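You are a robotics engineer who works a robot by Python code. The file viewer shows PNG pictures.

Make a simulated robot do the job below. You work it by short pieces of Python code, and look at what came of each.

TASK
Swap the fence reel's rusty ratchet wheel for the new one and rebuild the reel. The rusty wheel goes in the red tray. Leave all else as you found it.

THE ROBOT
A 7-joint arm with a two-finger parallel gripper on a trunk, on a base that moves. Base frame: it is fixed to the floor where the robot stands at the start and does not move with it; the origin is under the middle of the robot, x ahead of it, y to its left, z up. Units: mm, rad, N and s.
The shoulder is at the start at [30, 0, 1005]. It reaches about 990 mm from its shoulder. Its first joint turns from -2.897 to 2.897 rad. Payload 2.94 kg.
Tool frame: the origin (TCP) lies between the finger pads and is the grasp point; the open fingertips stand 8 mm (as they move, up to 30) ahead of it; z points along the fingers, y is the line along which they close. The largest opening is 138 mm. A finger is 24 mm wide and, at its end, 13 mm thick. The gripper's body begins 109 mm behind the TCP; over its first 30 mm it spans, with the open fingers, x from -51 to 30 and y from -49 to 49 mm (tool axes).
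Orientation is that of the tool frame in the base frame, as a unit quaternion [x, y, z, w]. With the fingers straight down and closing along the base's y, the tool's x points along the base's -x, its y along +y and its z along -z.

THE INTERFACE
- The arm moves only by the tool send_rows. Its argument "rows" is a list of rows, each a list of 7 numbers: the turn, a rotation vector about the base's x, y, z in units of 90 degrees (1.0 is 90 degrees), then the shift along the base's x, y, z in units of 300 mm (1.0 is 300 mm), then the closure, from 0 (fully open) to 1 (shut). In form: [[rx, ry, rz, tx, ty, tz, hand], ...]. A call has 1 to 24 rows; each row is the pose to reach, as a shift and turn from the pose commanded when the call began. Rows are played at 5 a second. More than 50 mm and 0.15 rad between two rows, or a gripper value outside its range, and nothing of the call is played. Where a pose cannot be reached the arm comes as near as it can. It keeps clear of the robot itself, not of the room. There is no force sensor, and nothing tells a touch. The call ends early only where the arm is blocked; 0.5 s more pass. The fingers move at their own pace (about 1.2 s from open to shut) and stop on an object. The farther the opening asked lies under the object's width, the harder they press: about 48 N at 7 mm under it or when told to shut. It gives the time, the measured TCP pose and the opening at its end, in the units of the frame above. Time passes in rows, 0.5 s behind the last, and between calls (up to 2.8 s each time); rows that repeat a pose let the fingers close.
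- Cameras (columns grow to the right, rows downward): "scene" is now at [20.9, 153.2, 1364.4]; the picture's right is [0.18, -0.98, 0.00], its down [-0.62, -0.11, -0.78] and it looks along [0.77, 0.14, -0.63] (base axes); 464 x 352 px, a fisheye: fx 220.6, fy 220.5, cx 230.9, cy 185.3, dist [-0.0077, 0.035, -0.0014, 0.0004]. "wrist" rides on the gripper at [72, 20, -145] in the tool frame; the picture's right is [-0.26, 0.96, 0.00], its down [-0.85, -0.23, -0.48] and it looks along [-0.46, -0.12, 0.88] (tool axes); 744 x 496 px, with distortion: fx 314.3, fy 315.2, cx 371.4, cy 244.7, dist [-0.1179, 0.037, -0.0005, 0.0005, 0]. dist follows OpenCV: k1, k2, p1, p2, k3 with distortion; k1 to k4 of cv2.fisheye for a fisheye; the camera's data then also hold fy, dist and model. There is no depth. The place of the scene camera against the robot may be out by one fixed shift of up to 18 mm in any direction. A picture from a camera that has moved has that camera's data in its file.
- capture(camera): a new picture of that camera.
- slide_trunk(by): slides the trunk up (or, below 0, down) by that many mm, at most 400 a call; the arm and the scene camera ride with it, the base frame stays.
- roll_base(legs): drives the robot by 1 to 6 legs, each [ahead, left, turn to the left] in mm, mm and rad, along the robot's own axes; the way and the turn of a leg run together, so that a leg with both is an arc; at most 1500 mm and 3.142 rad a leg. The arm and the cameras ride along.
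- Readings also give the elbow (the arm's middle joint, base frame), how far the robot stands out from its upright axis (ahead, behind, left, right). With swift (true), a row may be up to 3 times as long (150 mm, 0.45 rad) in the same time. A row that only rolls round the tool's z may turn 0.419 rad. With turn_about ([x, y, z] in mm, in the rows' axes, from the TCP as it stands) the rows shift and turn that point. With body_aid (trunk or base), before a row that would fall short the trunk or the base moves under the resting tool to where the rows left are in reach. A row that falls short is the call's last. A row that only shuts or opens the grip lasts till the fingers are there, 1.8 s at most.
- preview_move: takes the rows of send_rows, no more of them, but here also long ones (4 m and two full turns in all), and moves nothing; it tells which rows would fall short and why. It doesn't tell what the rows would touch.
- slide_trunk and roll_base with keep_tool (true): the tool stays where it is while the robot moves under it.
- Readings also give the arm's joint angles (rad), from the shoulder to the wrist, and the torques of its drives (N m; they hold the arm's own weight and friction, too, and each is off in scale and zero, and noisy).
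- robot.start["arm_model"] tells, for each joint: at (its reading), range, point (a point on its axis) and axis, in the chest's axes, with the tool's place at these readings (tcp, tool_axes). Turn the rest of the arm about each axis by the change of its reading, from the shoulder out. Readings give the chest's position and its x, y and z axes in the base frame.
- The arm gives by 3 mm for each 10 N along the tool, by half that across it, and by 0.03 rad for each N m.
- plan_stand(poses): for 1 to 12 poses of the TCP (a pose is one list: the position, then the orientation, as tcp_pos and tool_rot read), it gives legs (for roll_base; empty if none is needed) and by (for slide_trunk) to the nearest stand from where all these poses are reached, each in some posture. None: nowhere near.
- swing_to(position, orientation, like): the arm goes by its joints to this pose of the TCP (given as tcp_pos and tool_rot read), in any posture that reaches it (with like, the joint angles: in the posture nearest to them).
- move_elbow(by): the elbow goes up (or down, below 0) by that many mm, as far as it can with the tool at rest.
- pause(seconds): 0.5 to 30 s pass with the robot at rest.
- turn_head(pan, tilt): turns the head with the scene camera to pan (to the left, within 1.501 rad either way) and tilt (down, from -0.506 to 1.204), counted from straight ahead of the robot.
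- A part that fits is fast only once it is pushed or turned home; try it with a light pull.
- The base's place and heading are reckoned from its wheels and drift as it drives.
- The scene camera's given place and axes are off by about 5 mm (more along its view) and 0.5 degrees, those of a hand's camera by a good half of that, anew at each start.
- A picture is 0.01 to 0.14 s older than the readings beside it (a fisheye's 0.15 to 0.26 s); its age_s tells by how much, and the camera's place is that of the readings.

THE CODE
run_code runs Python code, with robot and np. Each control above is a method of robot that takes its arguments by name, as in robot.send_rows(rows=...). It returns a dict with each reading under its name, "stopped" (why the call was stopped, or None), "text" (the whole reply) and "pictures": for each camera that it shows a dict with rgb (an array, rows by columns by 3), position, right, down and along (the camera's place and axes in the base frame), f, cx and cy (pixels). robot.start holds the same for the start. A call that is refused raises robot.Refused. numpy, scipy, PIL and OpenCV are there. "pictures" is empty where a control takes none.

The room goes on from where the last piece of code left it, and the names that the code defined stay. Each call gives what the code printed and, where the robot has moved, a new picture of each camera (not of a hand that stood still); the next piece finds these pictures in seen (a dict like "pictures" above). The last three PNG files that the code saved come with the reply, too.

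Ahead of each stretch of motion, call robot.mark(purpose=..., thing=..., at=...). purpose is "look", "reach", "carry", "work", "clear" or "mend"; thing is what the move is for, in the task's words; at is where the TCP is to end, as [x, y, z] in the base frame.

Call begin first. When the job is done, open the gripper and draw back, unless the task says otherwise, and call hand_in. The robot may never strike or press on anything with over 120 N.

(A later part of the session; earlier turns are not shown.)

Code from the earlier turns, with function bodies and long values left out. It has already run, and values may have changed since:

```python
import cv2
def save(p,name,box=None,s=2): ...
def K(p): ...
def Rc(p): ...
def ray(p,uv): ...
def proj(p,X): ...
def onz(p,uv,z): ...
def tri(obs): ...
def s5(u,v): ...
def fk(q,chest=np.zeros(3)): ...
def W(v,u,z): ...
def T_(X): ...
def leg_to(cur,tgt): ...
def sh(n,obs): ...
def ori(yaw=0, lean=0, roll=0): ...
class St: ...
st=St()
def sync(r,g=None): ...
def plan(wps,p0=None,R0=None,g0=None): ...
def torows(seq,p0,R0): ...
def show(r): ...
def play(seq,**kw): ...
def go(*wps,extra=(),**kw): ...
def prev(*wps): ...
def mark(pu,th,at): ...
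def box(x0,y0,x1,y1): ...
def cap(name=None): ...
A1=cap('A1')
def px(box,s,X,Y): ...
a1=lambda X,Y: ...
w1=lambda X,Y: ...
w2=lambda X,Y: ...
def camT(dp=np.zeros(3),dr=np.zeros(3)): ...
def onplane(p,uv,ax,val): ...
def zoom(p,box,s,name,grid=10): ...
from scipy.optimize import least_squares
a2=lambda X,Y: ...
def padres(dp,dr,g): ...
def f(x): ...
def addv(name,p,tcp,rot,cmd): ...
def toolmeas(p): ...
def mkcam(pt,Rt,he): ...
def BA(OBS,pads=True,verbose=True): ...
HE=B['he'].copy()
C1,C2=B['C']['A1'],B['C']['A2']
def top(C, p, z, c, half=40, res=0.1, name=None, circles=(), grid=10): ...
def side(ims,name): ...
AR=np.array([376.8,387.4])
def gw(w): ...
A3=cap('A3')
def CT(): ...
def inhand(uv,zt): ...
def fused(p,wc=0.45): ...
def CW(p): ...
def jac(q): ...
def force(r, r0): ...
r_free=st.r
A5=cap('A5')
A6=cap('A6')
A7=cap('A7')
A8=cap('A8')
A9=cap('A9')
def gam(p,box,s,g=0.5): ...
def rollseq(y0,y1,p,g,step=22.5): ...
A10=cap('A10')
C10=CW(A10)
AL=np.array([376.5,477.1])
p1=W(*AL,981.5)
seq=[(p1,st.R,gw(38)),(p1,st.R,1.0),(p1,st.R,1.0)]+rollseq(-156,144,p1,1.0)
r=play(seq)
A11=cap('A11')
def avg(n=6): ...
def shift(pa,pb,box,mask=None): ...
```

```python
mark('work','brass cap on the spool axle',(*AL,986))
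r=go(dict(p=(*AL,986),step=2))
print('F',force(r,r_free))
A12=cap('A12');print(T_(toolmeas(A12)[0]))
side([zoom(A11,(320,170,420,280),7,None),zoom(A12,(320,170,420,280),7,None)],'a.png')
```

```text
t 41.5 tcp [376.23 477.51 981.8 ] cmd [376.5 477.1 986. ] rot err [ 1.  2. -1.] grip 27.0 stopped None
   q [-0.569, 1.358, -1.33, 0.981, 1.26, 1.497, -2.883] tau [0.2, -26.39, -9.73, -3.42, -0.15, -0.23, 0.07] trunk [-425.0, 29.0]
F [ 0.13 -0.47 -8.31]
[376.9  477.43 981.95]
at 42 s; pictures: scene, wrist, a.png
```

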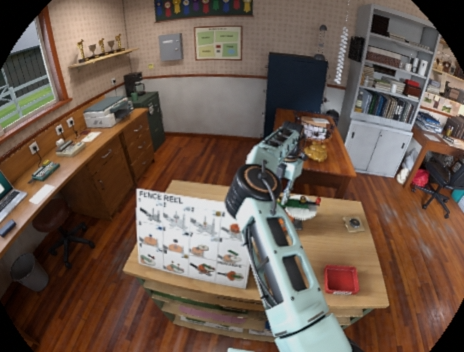

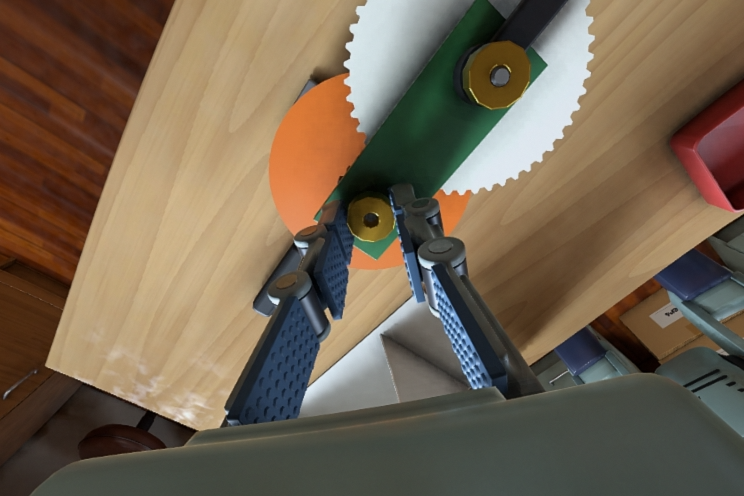

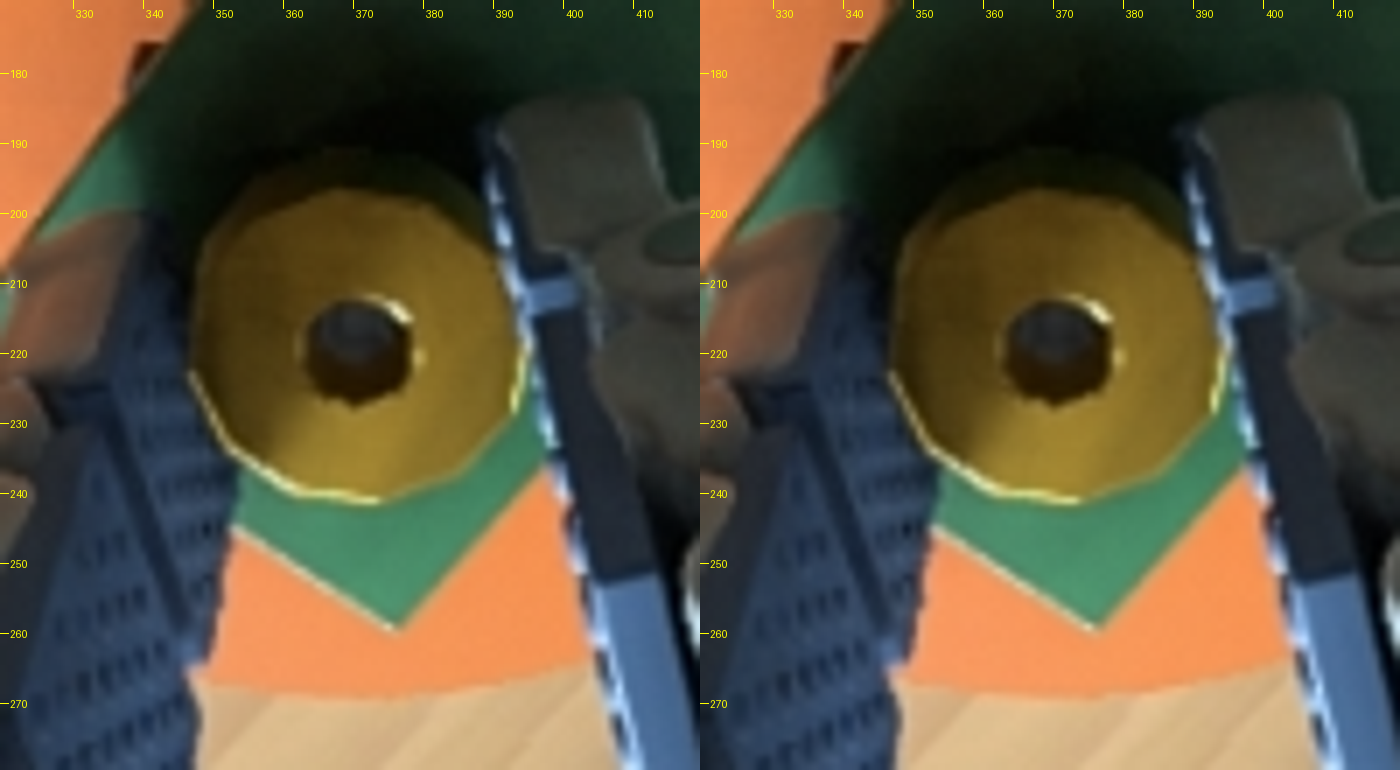

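```python
YB=91.3
mark('work','brass cap on the spool axle',(*AL,979.7))
p1=W(*AL,982)
seq=[(p1,st.R,1.0),(p1,st.R,gw(36))]+rollseq(144,YB,p1,gw(36))
p0=W(*AL,979.5);R0=ori(YB)
seq+=[(p0,R0,gw(36)),(p0,R0,1.0),(p0,R0,1.0)]
def pry(c,z0,yaw,ths,d=21.,h=8.,L=11.5):
    out=[]
    for th in ths:
        t=np.radians(abs(th));R=ori(yaw,th);C=W(*c,z0-d+L*np.sin(t)-h*(1-np.cos(t)))
        out.append((C-d*R.apply([0,0,1]),R,1.0))
    return out
seq+=pry(AL,979.5,YB,[1,3,5.5,8,10.5,13,15,16])
print(robot.preview_move(rows=torows(seq,st.p,st.R))['text'])
r=play(seq)
print('F',force(r,r_free))
A13=cap('A13');print(T_(toolmeas(A13)[0]))
side([zoom(A13,(310,160,430,290),7,None),gam(A13,(355,205,385,235),14)],'a.png')
```

```text
every row is in reach
t 46.1 tcp [377.23 470.87 980.7 ] cmd [376.63 471.31 981.55] rot err [-11.   1.   0.] grip 24.8 stopped None
   q [-0.454, 1.353, -1.278, 1.002, 1.459, 1.583, -2.101] tau [-1.25, -22.19, -5.59, -4.27, 1.5, 0.56, 0.02] trunk [-425.0, 29.0]
F [-0.45 -4.78 -0.67]
[377.1  470.21 980.47]
at 46 s; pictures: scene, wrist, a.png
```

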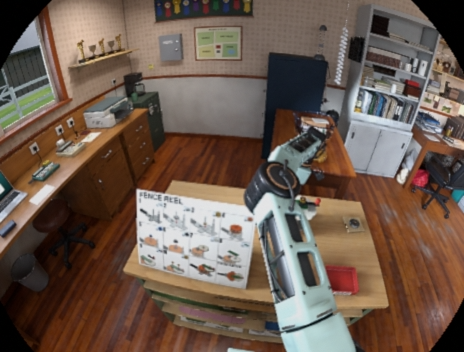

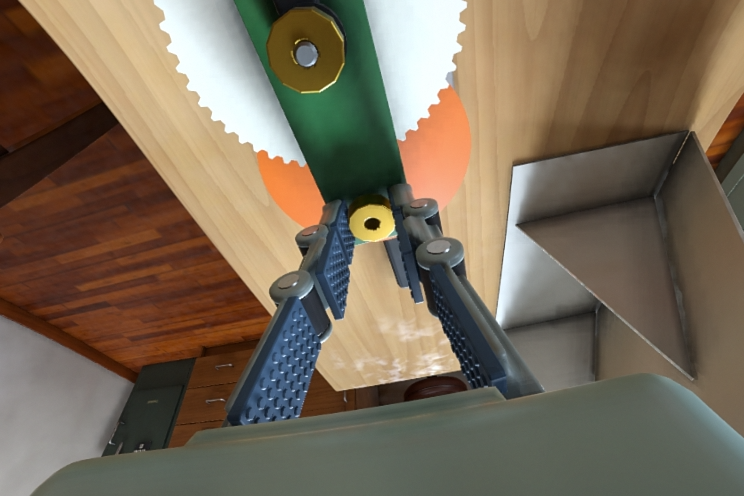

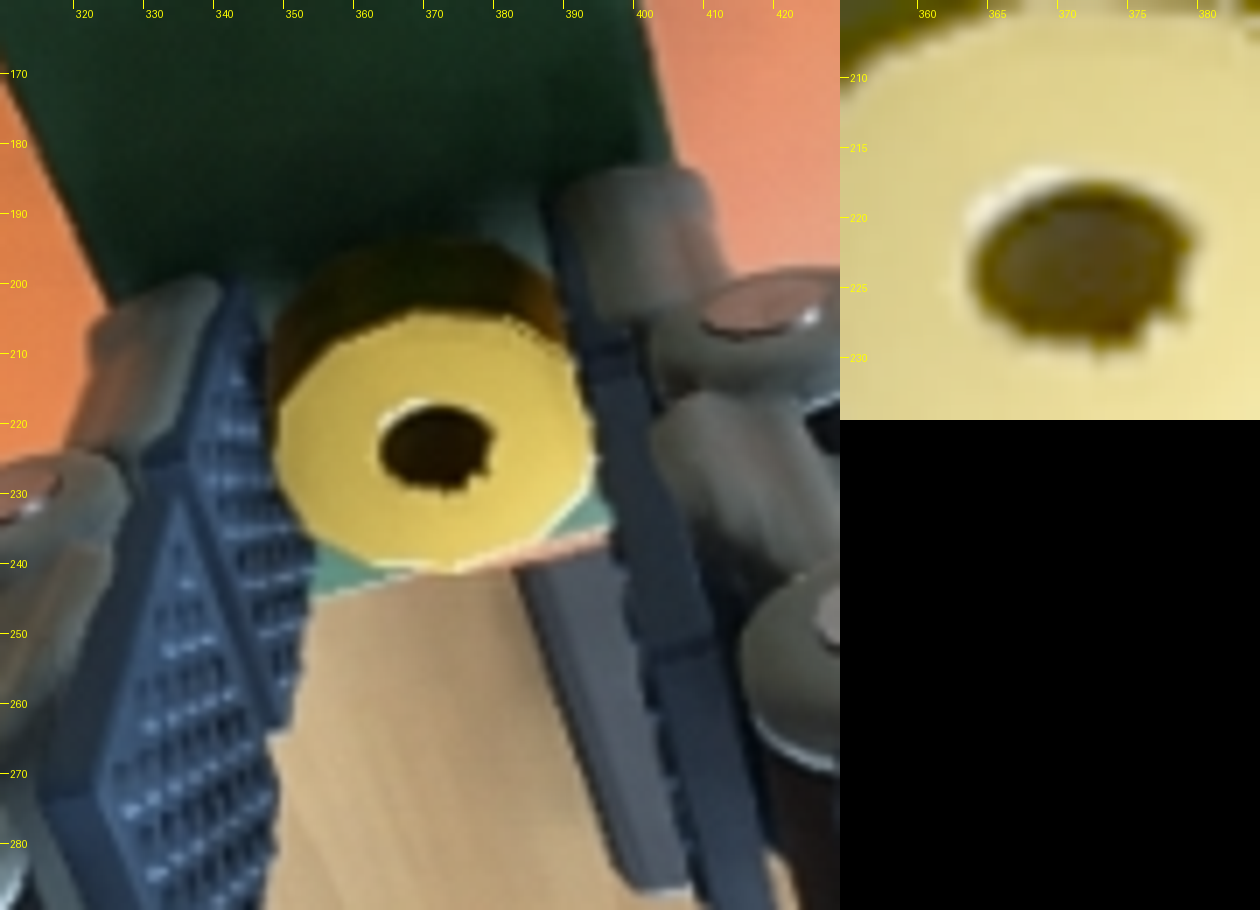

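```python
C13=mkcam(*toolmeas(A13),HE)
print('bridge end',T_(onz(C13,[(356,244.3),(395,235.2)],950.7)))
for z in (964.2,966,968): print(z,T_(onz(C13,(371.7,223.2),z)))
print('capR',T_(onz(C13,(305.3,52),978.1)),'sheet',T_(onz(C13,[(512,166),(517,224)],823.1)))
side([top(C13,A13,964.2,AL,25,0.08,circles=[(*AL,13.6)]),top(C13,A13,950.7,(378,432),(45,85),0.16,circles=[(*AL,13.6)])],'a.png')
zoom(A13,(250,0,360,110),9,'b.png')
print(inhand((371.7,223.2),15.8))
```

```text
bridge end [[392.29 502.34 950.7 ]
 [366.72 501.96 950.7 ]]
964.2 [377.05 477.17 964.2 ]
966 [376.84 475.7  966.  ]
968 [376.6  474.05 968.  ]
capR [379.93 386.53 978.1 ] sheet [[236.41 559.48 823.1 ]
 [224.16 643.93 823.1 ]]
[-1.66  0.09 15.8 ]
at 46 s; pictures: a.png, b.png
```

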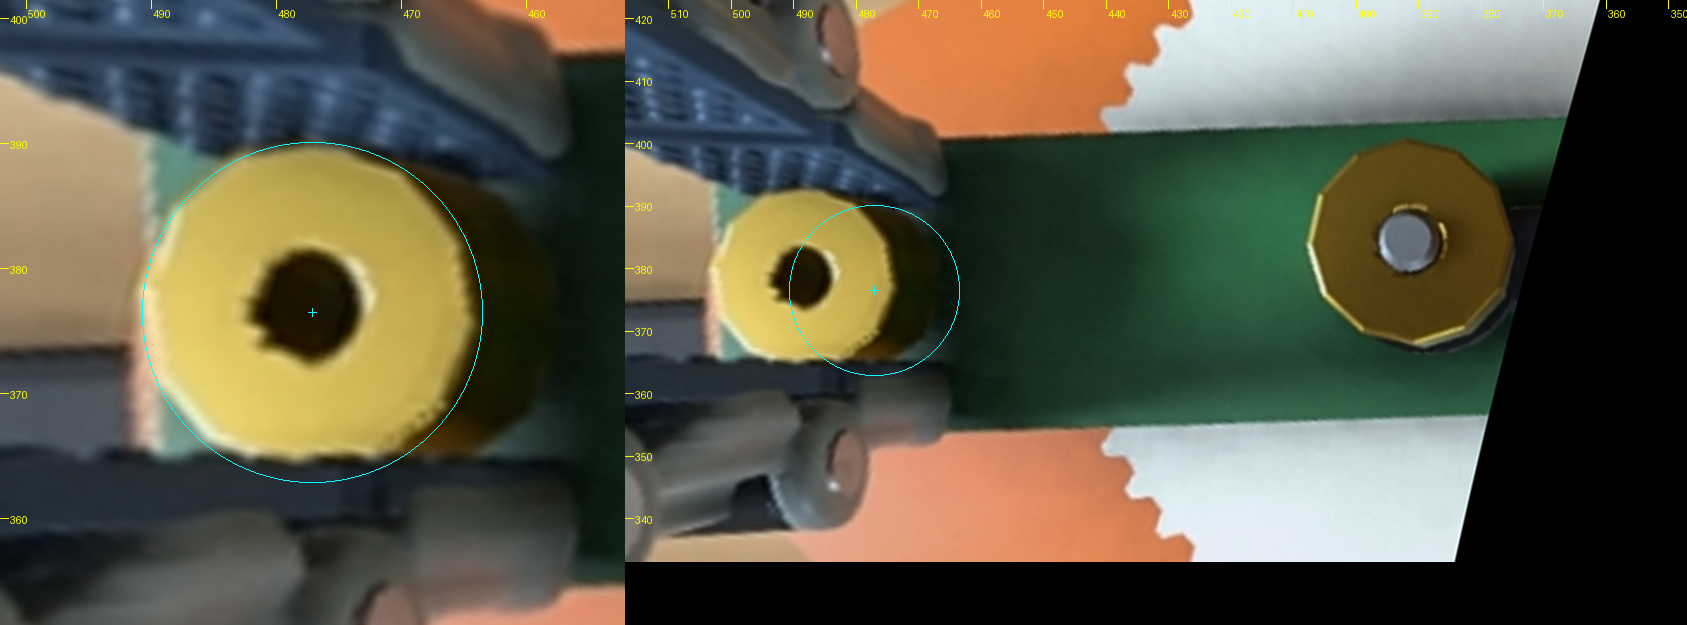

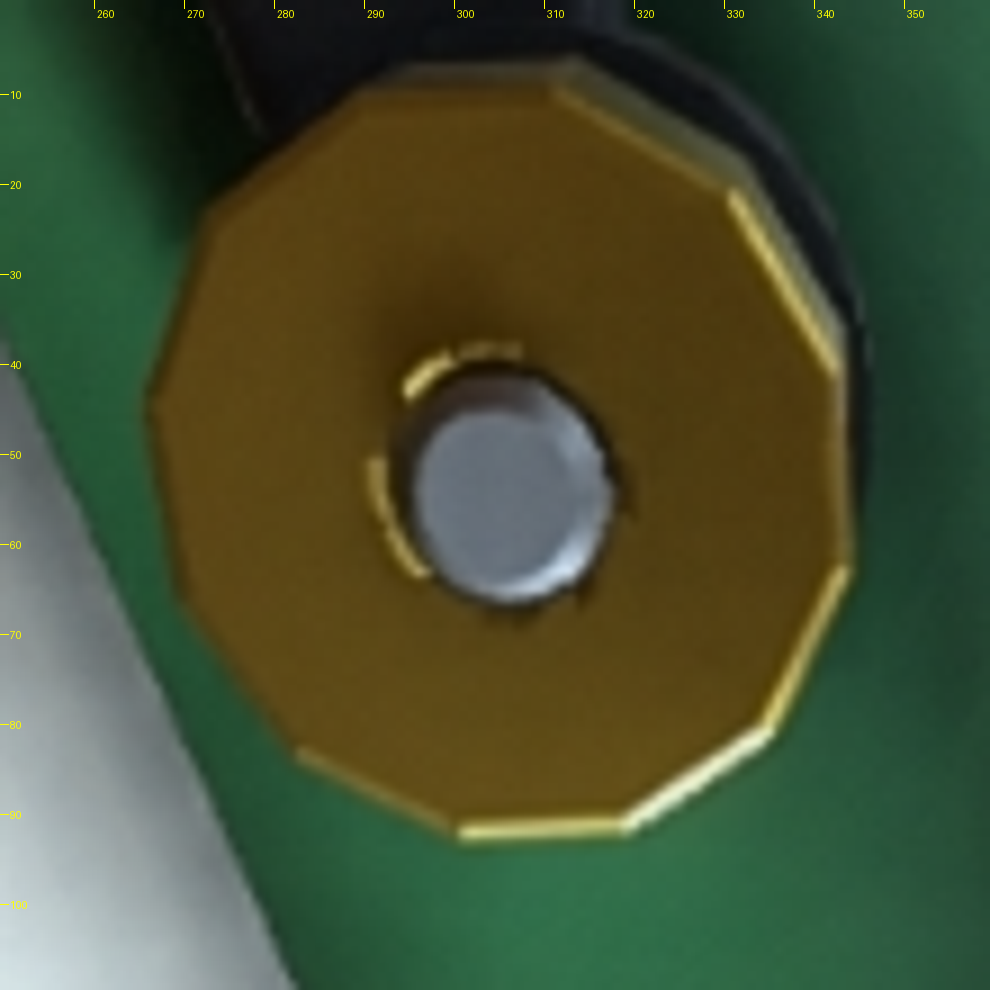

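```python
pc=T_(st.p);r13=st.r
mark('work','brass cap on the spool axle',(pc[0],pc[1],pc[2]+4))
r=go(dict(p=(pc[0],pc[1],pc[2]+4),step=2))
print('F',force(r,r_free),force(r,r13))
A14=cap('A14');print(T_(toolmeas(A14)[0]))
side([zoom(A13,(320,170,420,280),7,None),zoom(A14,(320,170,420,280),7,None)],'a.png')
for nm,bx in dict(cap=(355,200,386,238),bridgeEnd=(354,240,364,250),capR=(262,4,348,96)).items(): print(nm,shift(A13,A14,bx))
```

```text
t 46.8 tcp [377.23 470.87 980.7 ] cmd [376.63 471.31 985.55] rot err [-11.   1.   1.] grip 24.8 stopped None
   q [-0.454, 1.349, -1.276, 1.005, 1.456, 1.583, -2.103] tau [-1.03, -26.99, -7.2, -4.57, 1.75, 0.78, 0.02] trunk [-425.0, 29.0]
F [-0.11 -4.23 -8.34] [ 0.35  0.55 -7.66]
[377.1  470.24 980.48]
cap [ 0.04 -0.04]
bridgeEnd [-0.01 -0.02]
capR [ 0.05 -0.02]
at 47 s; pictures: scene, wrist, a.png
```

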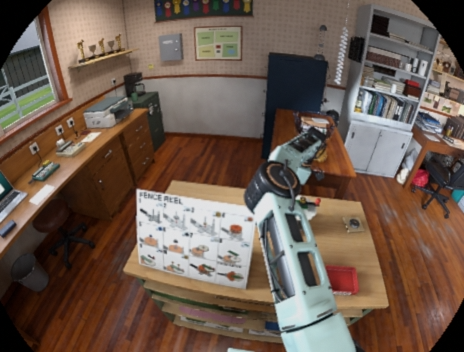

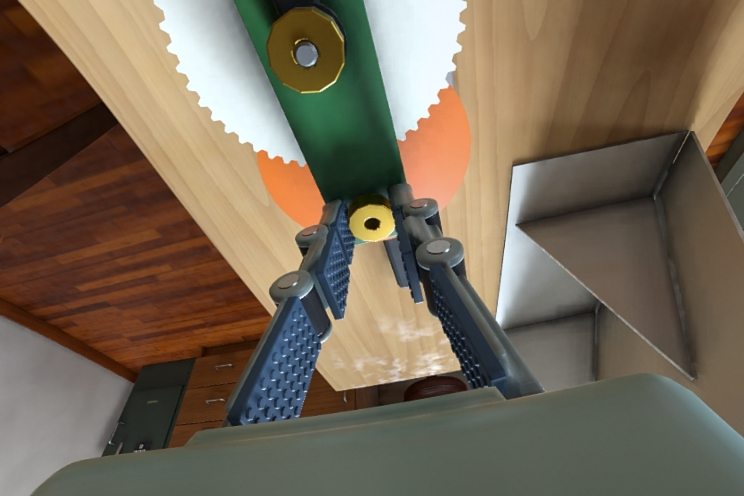

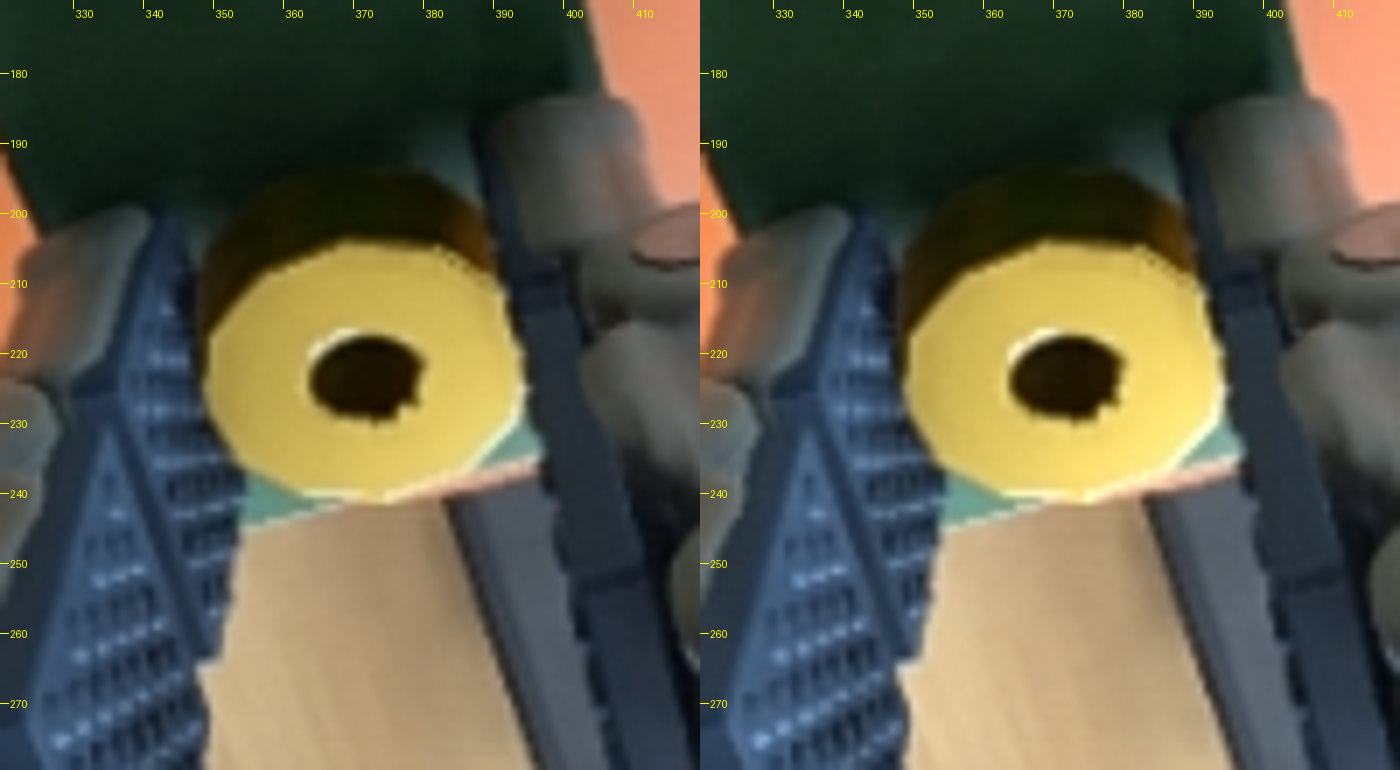

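```python
a=avg(10)
def boost(a,box,s=14,gain=5):
    q=dict(rgb=np.clip(a.astype(float)*gain,0,255).astype('u1'));return zoom(q,box,s,None,5)
side([boost(a,(357,209,387,239)),boost(A5['rgb'],(355,205,385,235)),boost(A7['rgb'],(355,205,385,235)),boost(A12['rgb'],(355,205,385,235))],'a.png')
side([boost(A3['rgb'],(355,202,385,232)),boost(A6['rgb'],(355,205,385,235)),boost(A9['rgb'],(355,205,385,235)),boost(A10['rgb'],(356,200,386,230))],'b.png')
print(robot.capture(camera='wrist')['text'][:300])
```

```text
taken
at 47 s; pictures: a.png, b.png
```

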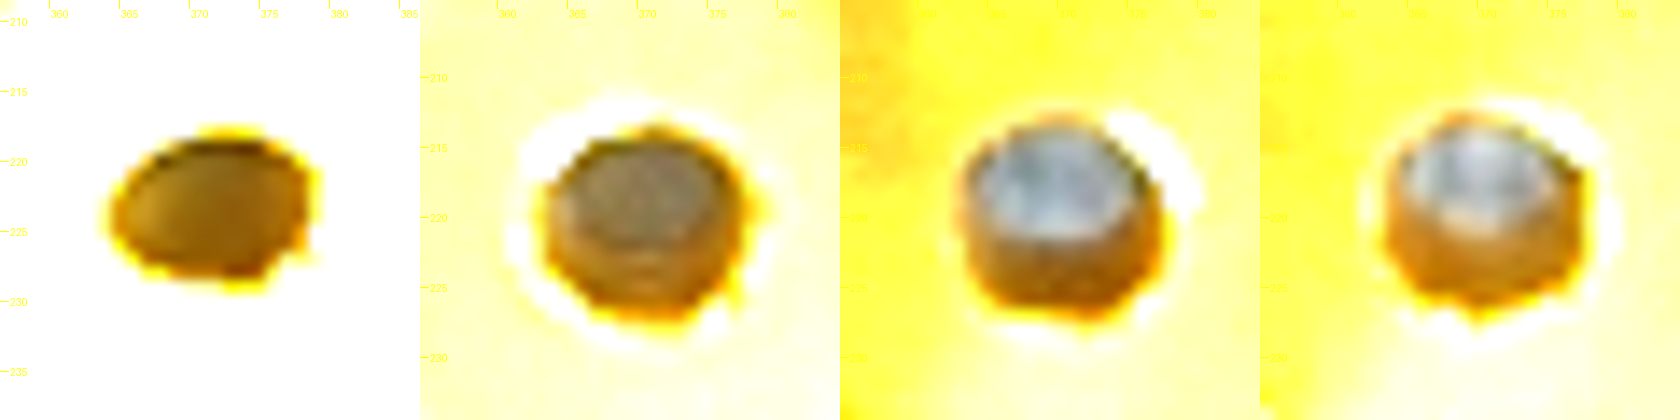

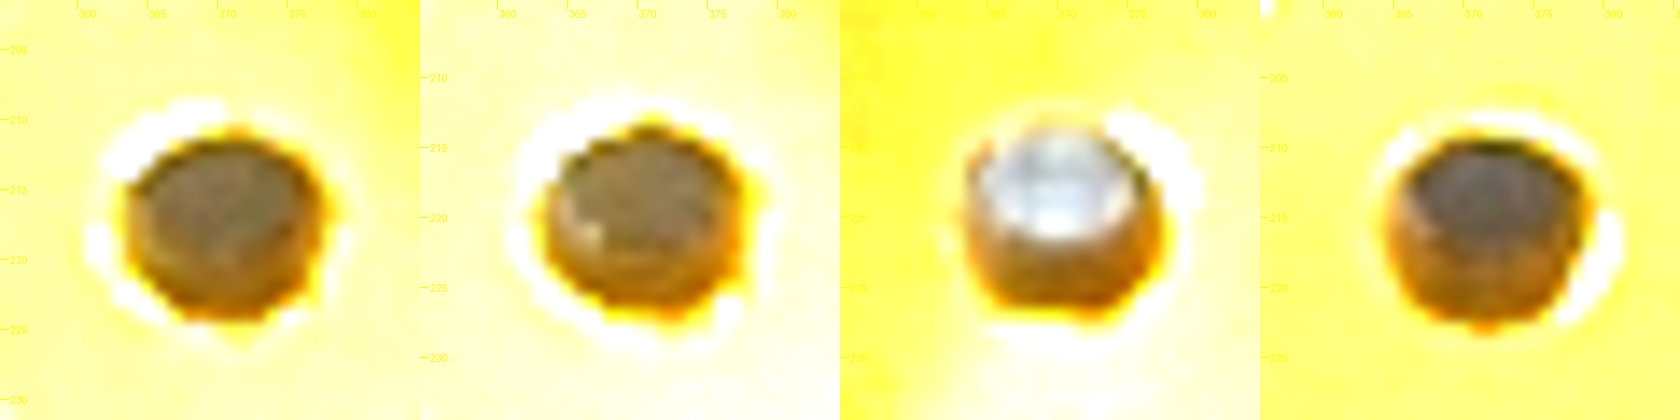

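```python
AL=np.array([376.8,476.7])
mark('work','brass cap on the spool axle',(*AL,983))
p1=W(*AL,983)
seq=[(st.p,st.R,gw(37))]+plan([dict(p=(*AL,983),R=ori(YB),step=5)],g0=gw(37))+rollseq(YB,YB-270,p1,gw(37))
r=play(seq)
A15=cap('A15');print(T_(toolmeas(A15)[0]))
side([zoom(A15,(320,170,420,280),7,None),boost(A15['rgb'],(356,200,386,230))],'a.png')
```

```text
t 51.3 tcp [378.13 477.2  984.8 ] cmd [376.8 476.7 983. ] rot err [ 2.  2. -0.] grip 38.0 stopped None
   q [-0.583, 1.471, -1.55, 0.979, 1.478, 1.611, 2.724] tau [1.2, -21.17, -7.86, -1.36, -0.18, -0.15, -0.02] trunk [-425.0, 29.0]
[377.66 477.   984.04]
at 51 s; pictures: scene, wrist, a.png
```

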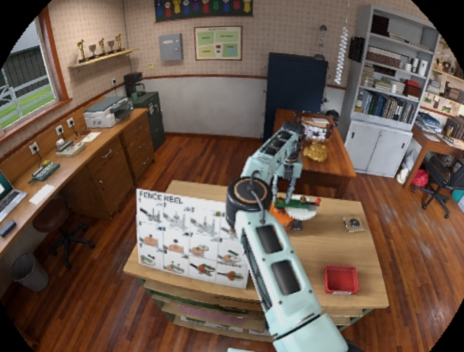

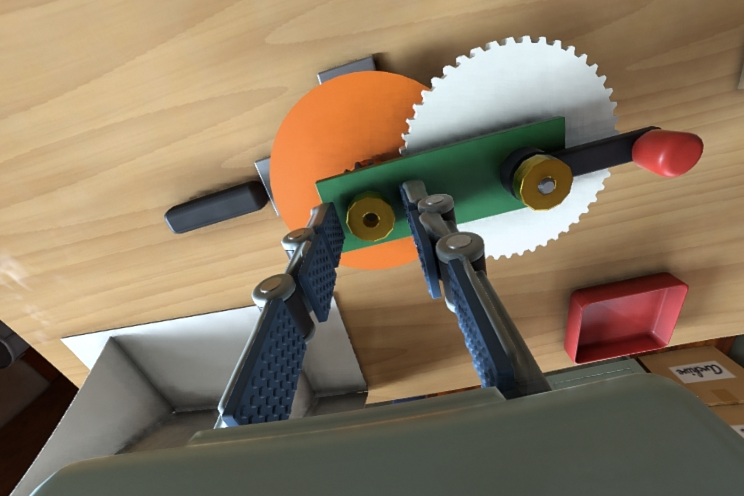

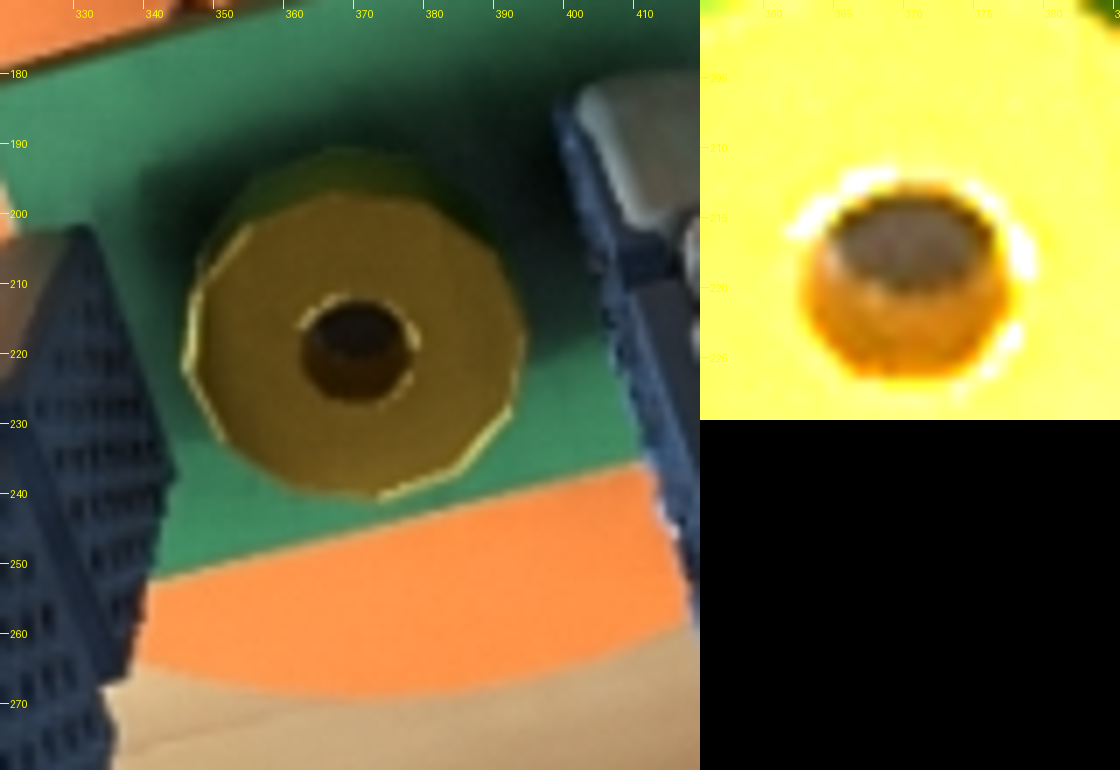

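```python
print(inhand((370.2,219.2),18))
p1=W(*AL,982.5)
seq=[(p1,st.R,gw(37)),(p1,st.R,1.0),(p1,st.R,1.0)]+rollseq(YB-270,YB+45,p1,1.0)
r=play(seq)
print('F',force(r,r_free))
A16=cap('A16');print(T_(toolmeas(A16)[0]))
side([zoom(A16,(320,170,420,280),7,None),boost(A16['rgb'],(355,205,385,235)),boost(A12['rgb'],(355,205,385,235))],'a.png')
```

```text
[-0.1  -0.33 18.  ]
t 55.7 tcp [377.68 477.92 984.  ] cmd [376.8 476.7 982.5] rot err [ 2. -1.  2.] grip 24.8 stopped None
   q [-0.571, 1.372, -1.356, 0.981, 1.288, 1.508, -2.758] tau [0.46, -19.57, -6.67, -2.04, -0.44, -0.2, -0.02] trunk [-425.0, 29.0]
F [0.63 0.18 2.96]
[377.41 477.73 984.04]
at 56 s; pictures: scene, wrist, a.png
```

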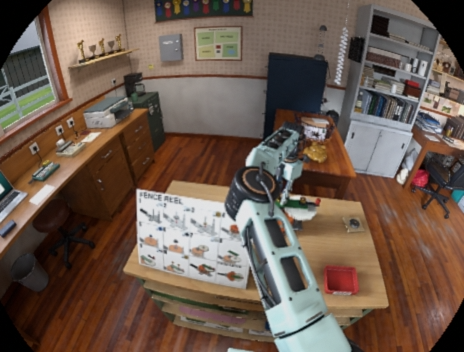

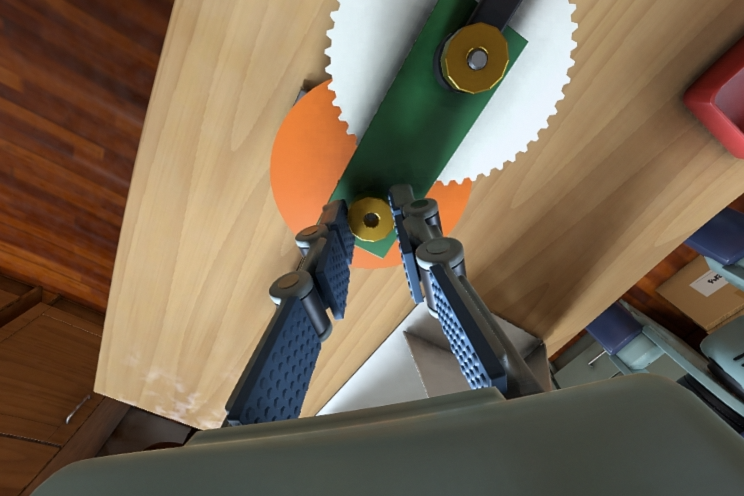

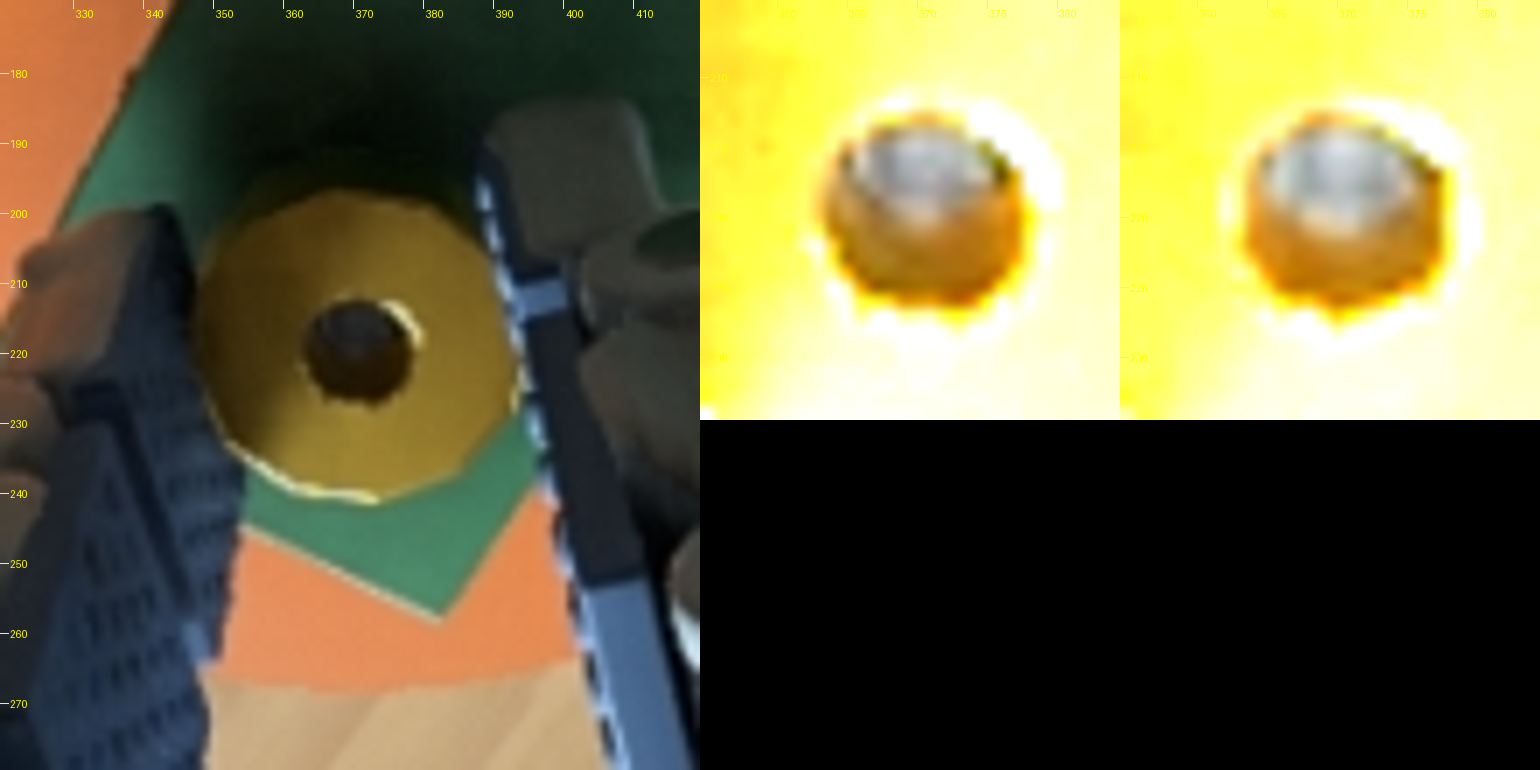

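```python
Y0,Y1=YB-270,YB+45
def unscrew(c,zg,pre=2.5,first=False):
    p1=W(*c,zg);p2=W(*c,zg+pre)
    seq=[]
    if not first:
        seq+=[(st.p,st.R,gw(37))]+rollseq(Y1,Y0,st.p,gw(37))
        play(seq)
    seq=[(p1,st.R,gw(37)),(p1,st.R,1.0),(p2,st.R,1.0)]+rollseq(Y0,Y1,p2,1.0)
    r=play(seq);p=cap()
    print('F',force(r,r_free),'tcp',T_(toolmeas(p)[0]))
    return p
mark('work','brass cap on the spool axle',(*AL,987))
A17=unscrew(AL,983.5,3.5)
side([zoom(A17,(320,170,420,280),7,None),boost(A17['rgb'],(355,205,385,235)),boost(A16['rgb'],(355,205,385,235))],'a.png')
```

```text
t 59.6 tcp [376.58 476.36 983.3 ] cmd [376.8 476.7 982.5] rot err [2. 2. 2.] grip 38.1 stopped None
   q [-0.583, 1.473, -1.552, 0.981, 1.48, 1.611, 2.723] tau [0.15, -21.22, -8.04, -1.39, -0.21, -0.2, -0.02] trunk [-425.0, 29.0]
t 64.0 tcp [377.26 476.5  985.3 ] cmd [376.8 476.7 987. ] rot err [1. 2. 2.] grip 24.9 stopped None
   q [-0.571, 1.365, -1.347, 0.983, 1.278, 1.506, -2.756] tau [1.97, -26.77, -10.79, -4.36, -0.15, -1.08, 0.0] trunk [-425.0, 29.0]
F [-3.17  1.19 -8.56] tcp [377.01 477.17 984.96]
at 64 s; pictures: scene, wrist, a.png
```

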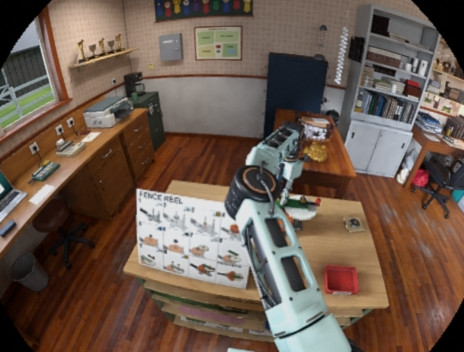

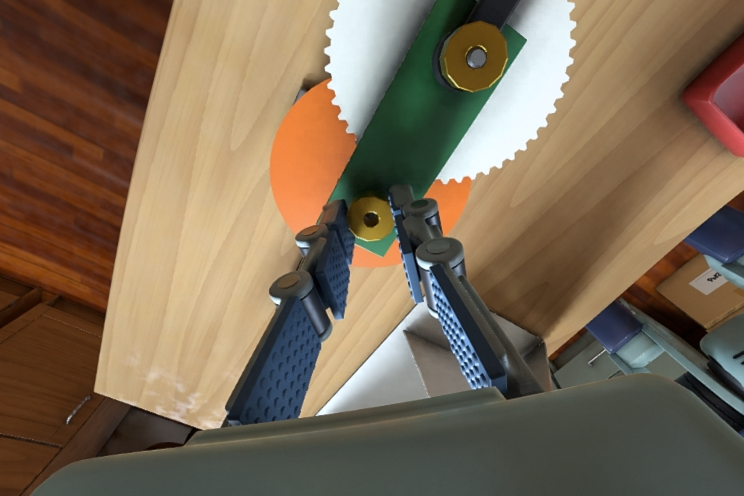

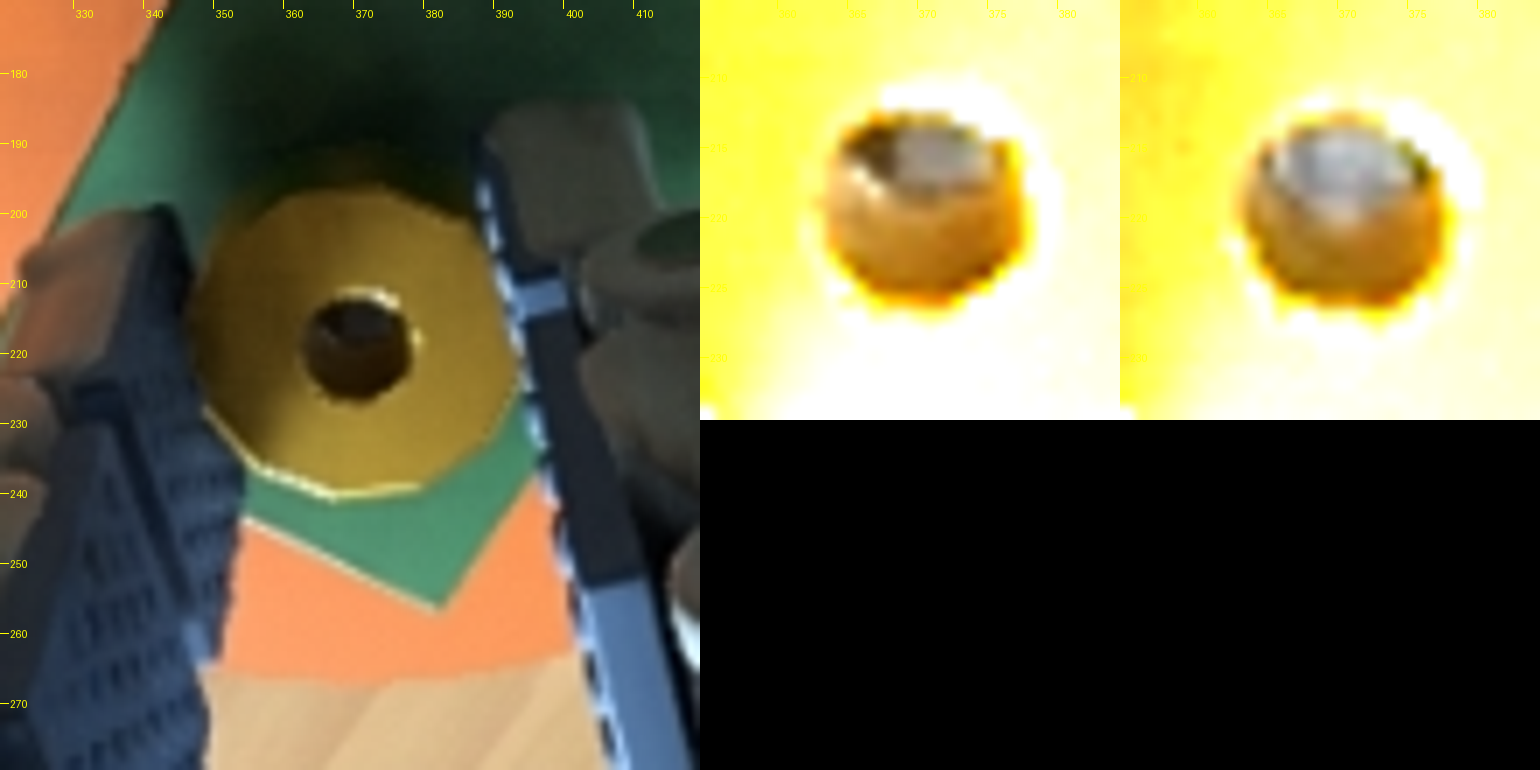

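```python
mark('work','brass nut on the spool axle',(*AL,988))
A18=unscrew(AL,985,3)
side([zoom(A18,(320,170,420,280),7,None),boost(A18['rgb'],(355,205,385,235)),boost(A17['rgb'],(355,205,385,235))],'a.png')
```

```text
t 68.1 tcp [376.87 477.85 988.8 ] cmd [376.8 476.7 987. ] rot err [ 4. -0. -0.] grip 37.9 stopped None
   q [-0.583, 1.459, -1.543, 0.981, 1.464, 1.613, 2.726] tau [0.47, -21.9, -7.61, -1.14, -0.17, -0.31, 0.04] trunk [-425.0, 29.0]
t 72.5 tcp [377.08 478.31 987.1 ] cmd [376.8 476.7 988. ] rot err [4. 3. 4.] grip 24.9 stopped None
   q [-0.572, 1.37, -1.36, 0.981, 1.288, 1.513, -2.759] tau [1.76, -25.28, -9.64, -3.47, -0.24, -0.87, 0.05] trunk [-425.0, 29.0]
F [-2.14  1.1  -5.98] tcp [377.16 478.09 986.4 ]
at 72 s; pictures: scene, wrist, a.png
```

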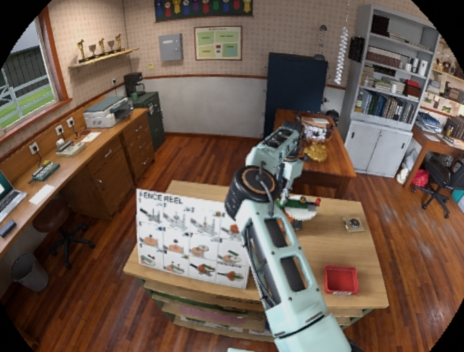

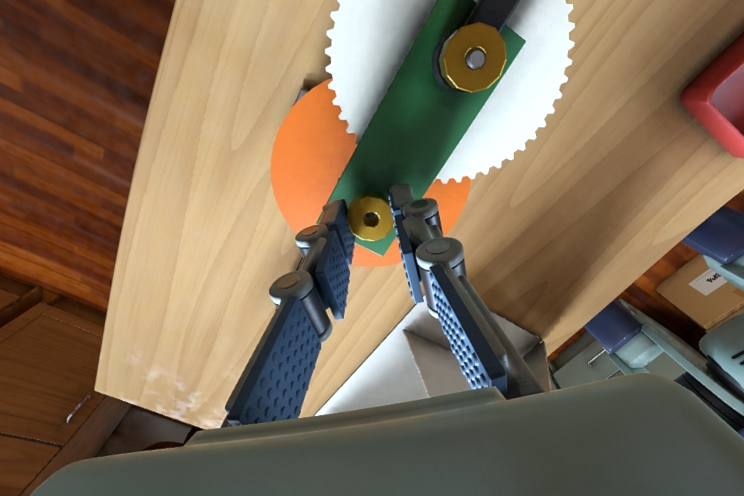

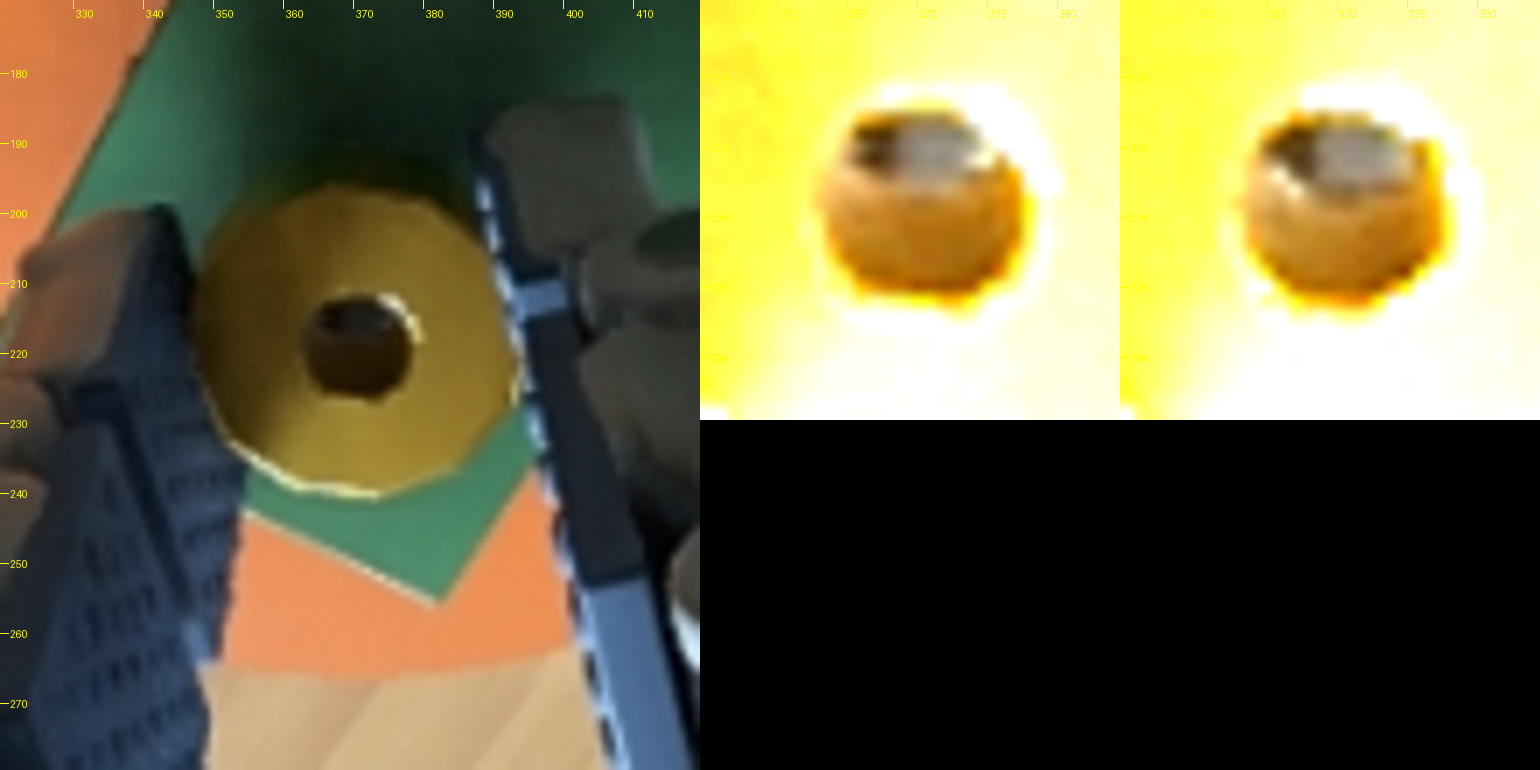

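```python
mark('work','brass nut on the spool axle',(*AL,989.5))
A19=unscrew(AL,986,3.5)
side([zoom(A19,(320,170,420,280),7,None),boost(A19['rgb'],(355,205,385,235)),boost(A18['rgb'],(355,205,385,235))],'a.png')
```

```text
t 76.3 tcp [376.57 476.87 989.7 ] cmd [376.8 476.7 988. ] rot err [ 2. -0. -0.] grip 38.0 stopped None
   q [-0.583, 1.468, -1.559, 0.983, 1.48, 1.62, 2.723] tau [0.57, -20.73, -7.4, -1.06, -0.18, -0.16, 0.03] trunk [-425.0, 29.0]
t 80.7 tcp [375.81 476.6  989.6 ] cmd [376.8 476.7 989.5] rot err [-1.  3. -1.] grip 25.0 stopped None
   q [-0.572, 1.374, -1.372, 0.976, 1.293, 1.522, -2.752] tau [1.05, -21.83, -7.66, -2.84, -0.18, -0.18, 0.07] trunk [-425.0, 29.0]
F [ 0.12  0.17 -0.72] tcp [375.93 476.93 989.64]
at 81 s; pictures: scene, wrist, a.png
```

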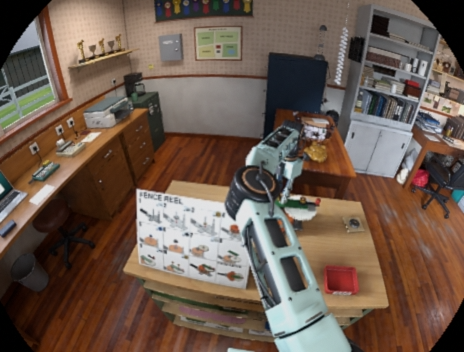

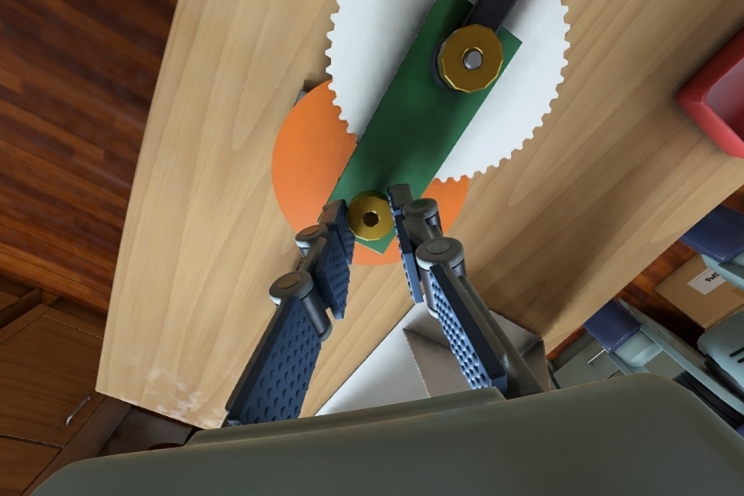

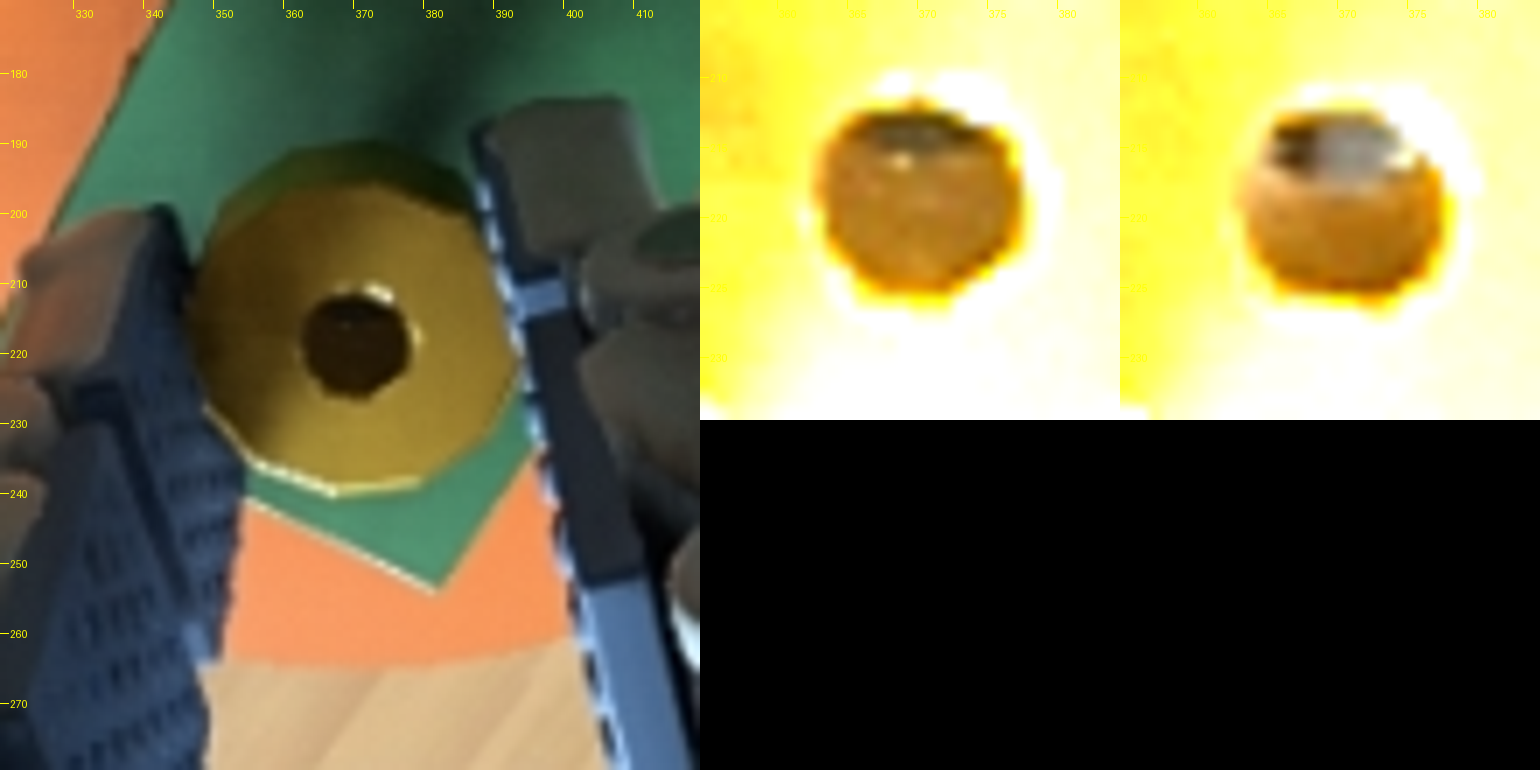

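```python
PK={'nutL':np.array([245,465.])}
mark('carry','brass nut of the spool axle',(*PK['nutL'],849))
r=go(dict(p=(*AL,1004),step=12,rad=10),dict(p=(*PK['nutL'],1000),step=40,rad=50),dict(p=(*PK['nutL'],866),step=35),dict(p=(*PK['nutL'],849),step=7))
print('F',force(r,r_free))
B1=cap('B1');print(T_(toolmeas(B1)[0]))
zoom(B1,(300,150,440,280),7,'a.png')
```

```text
t 83.2 tcp [244.98 465.46 851.3 ] cmd [245. 465. 849.] rot err [-3.  4. -2.] grip 25.0 stopped None
   q [-0.7, 1.155, -0.869, 1.656, 1.101, 0.899, -3.007] tau [1.12, -16.32, -5.62, -3.29, -0.01, -0.48, 0.03] trunk [-425.0, 29.0]
F [-2.31  0.1  11.47]
[244.5  465.08 850.74]
at 83 s; pictures: scene, wrist, a.png
```

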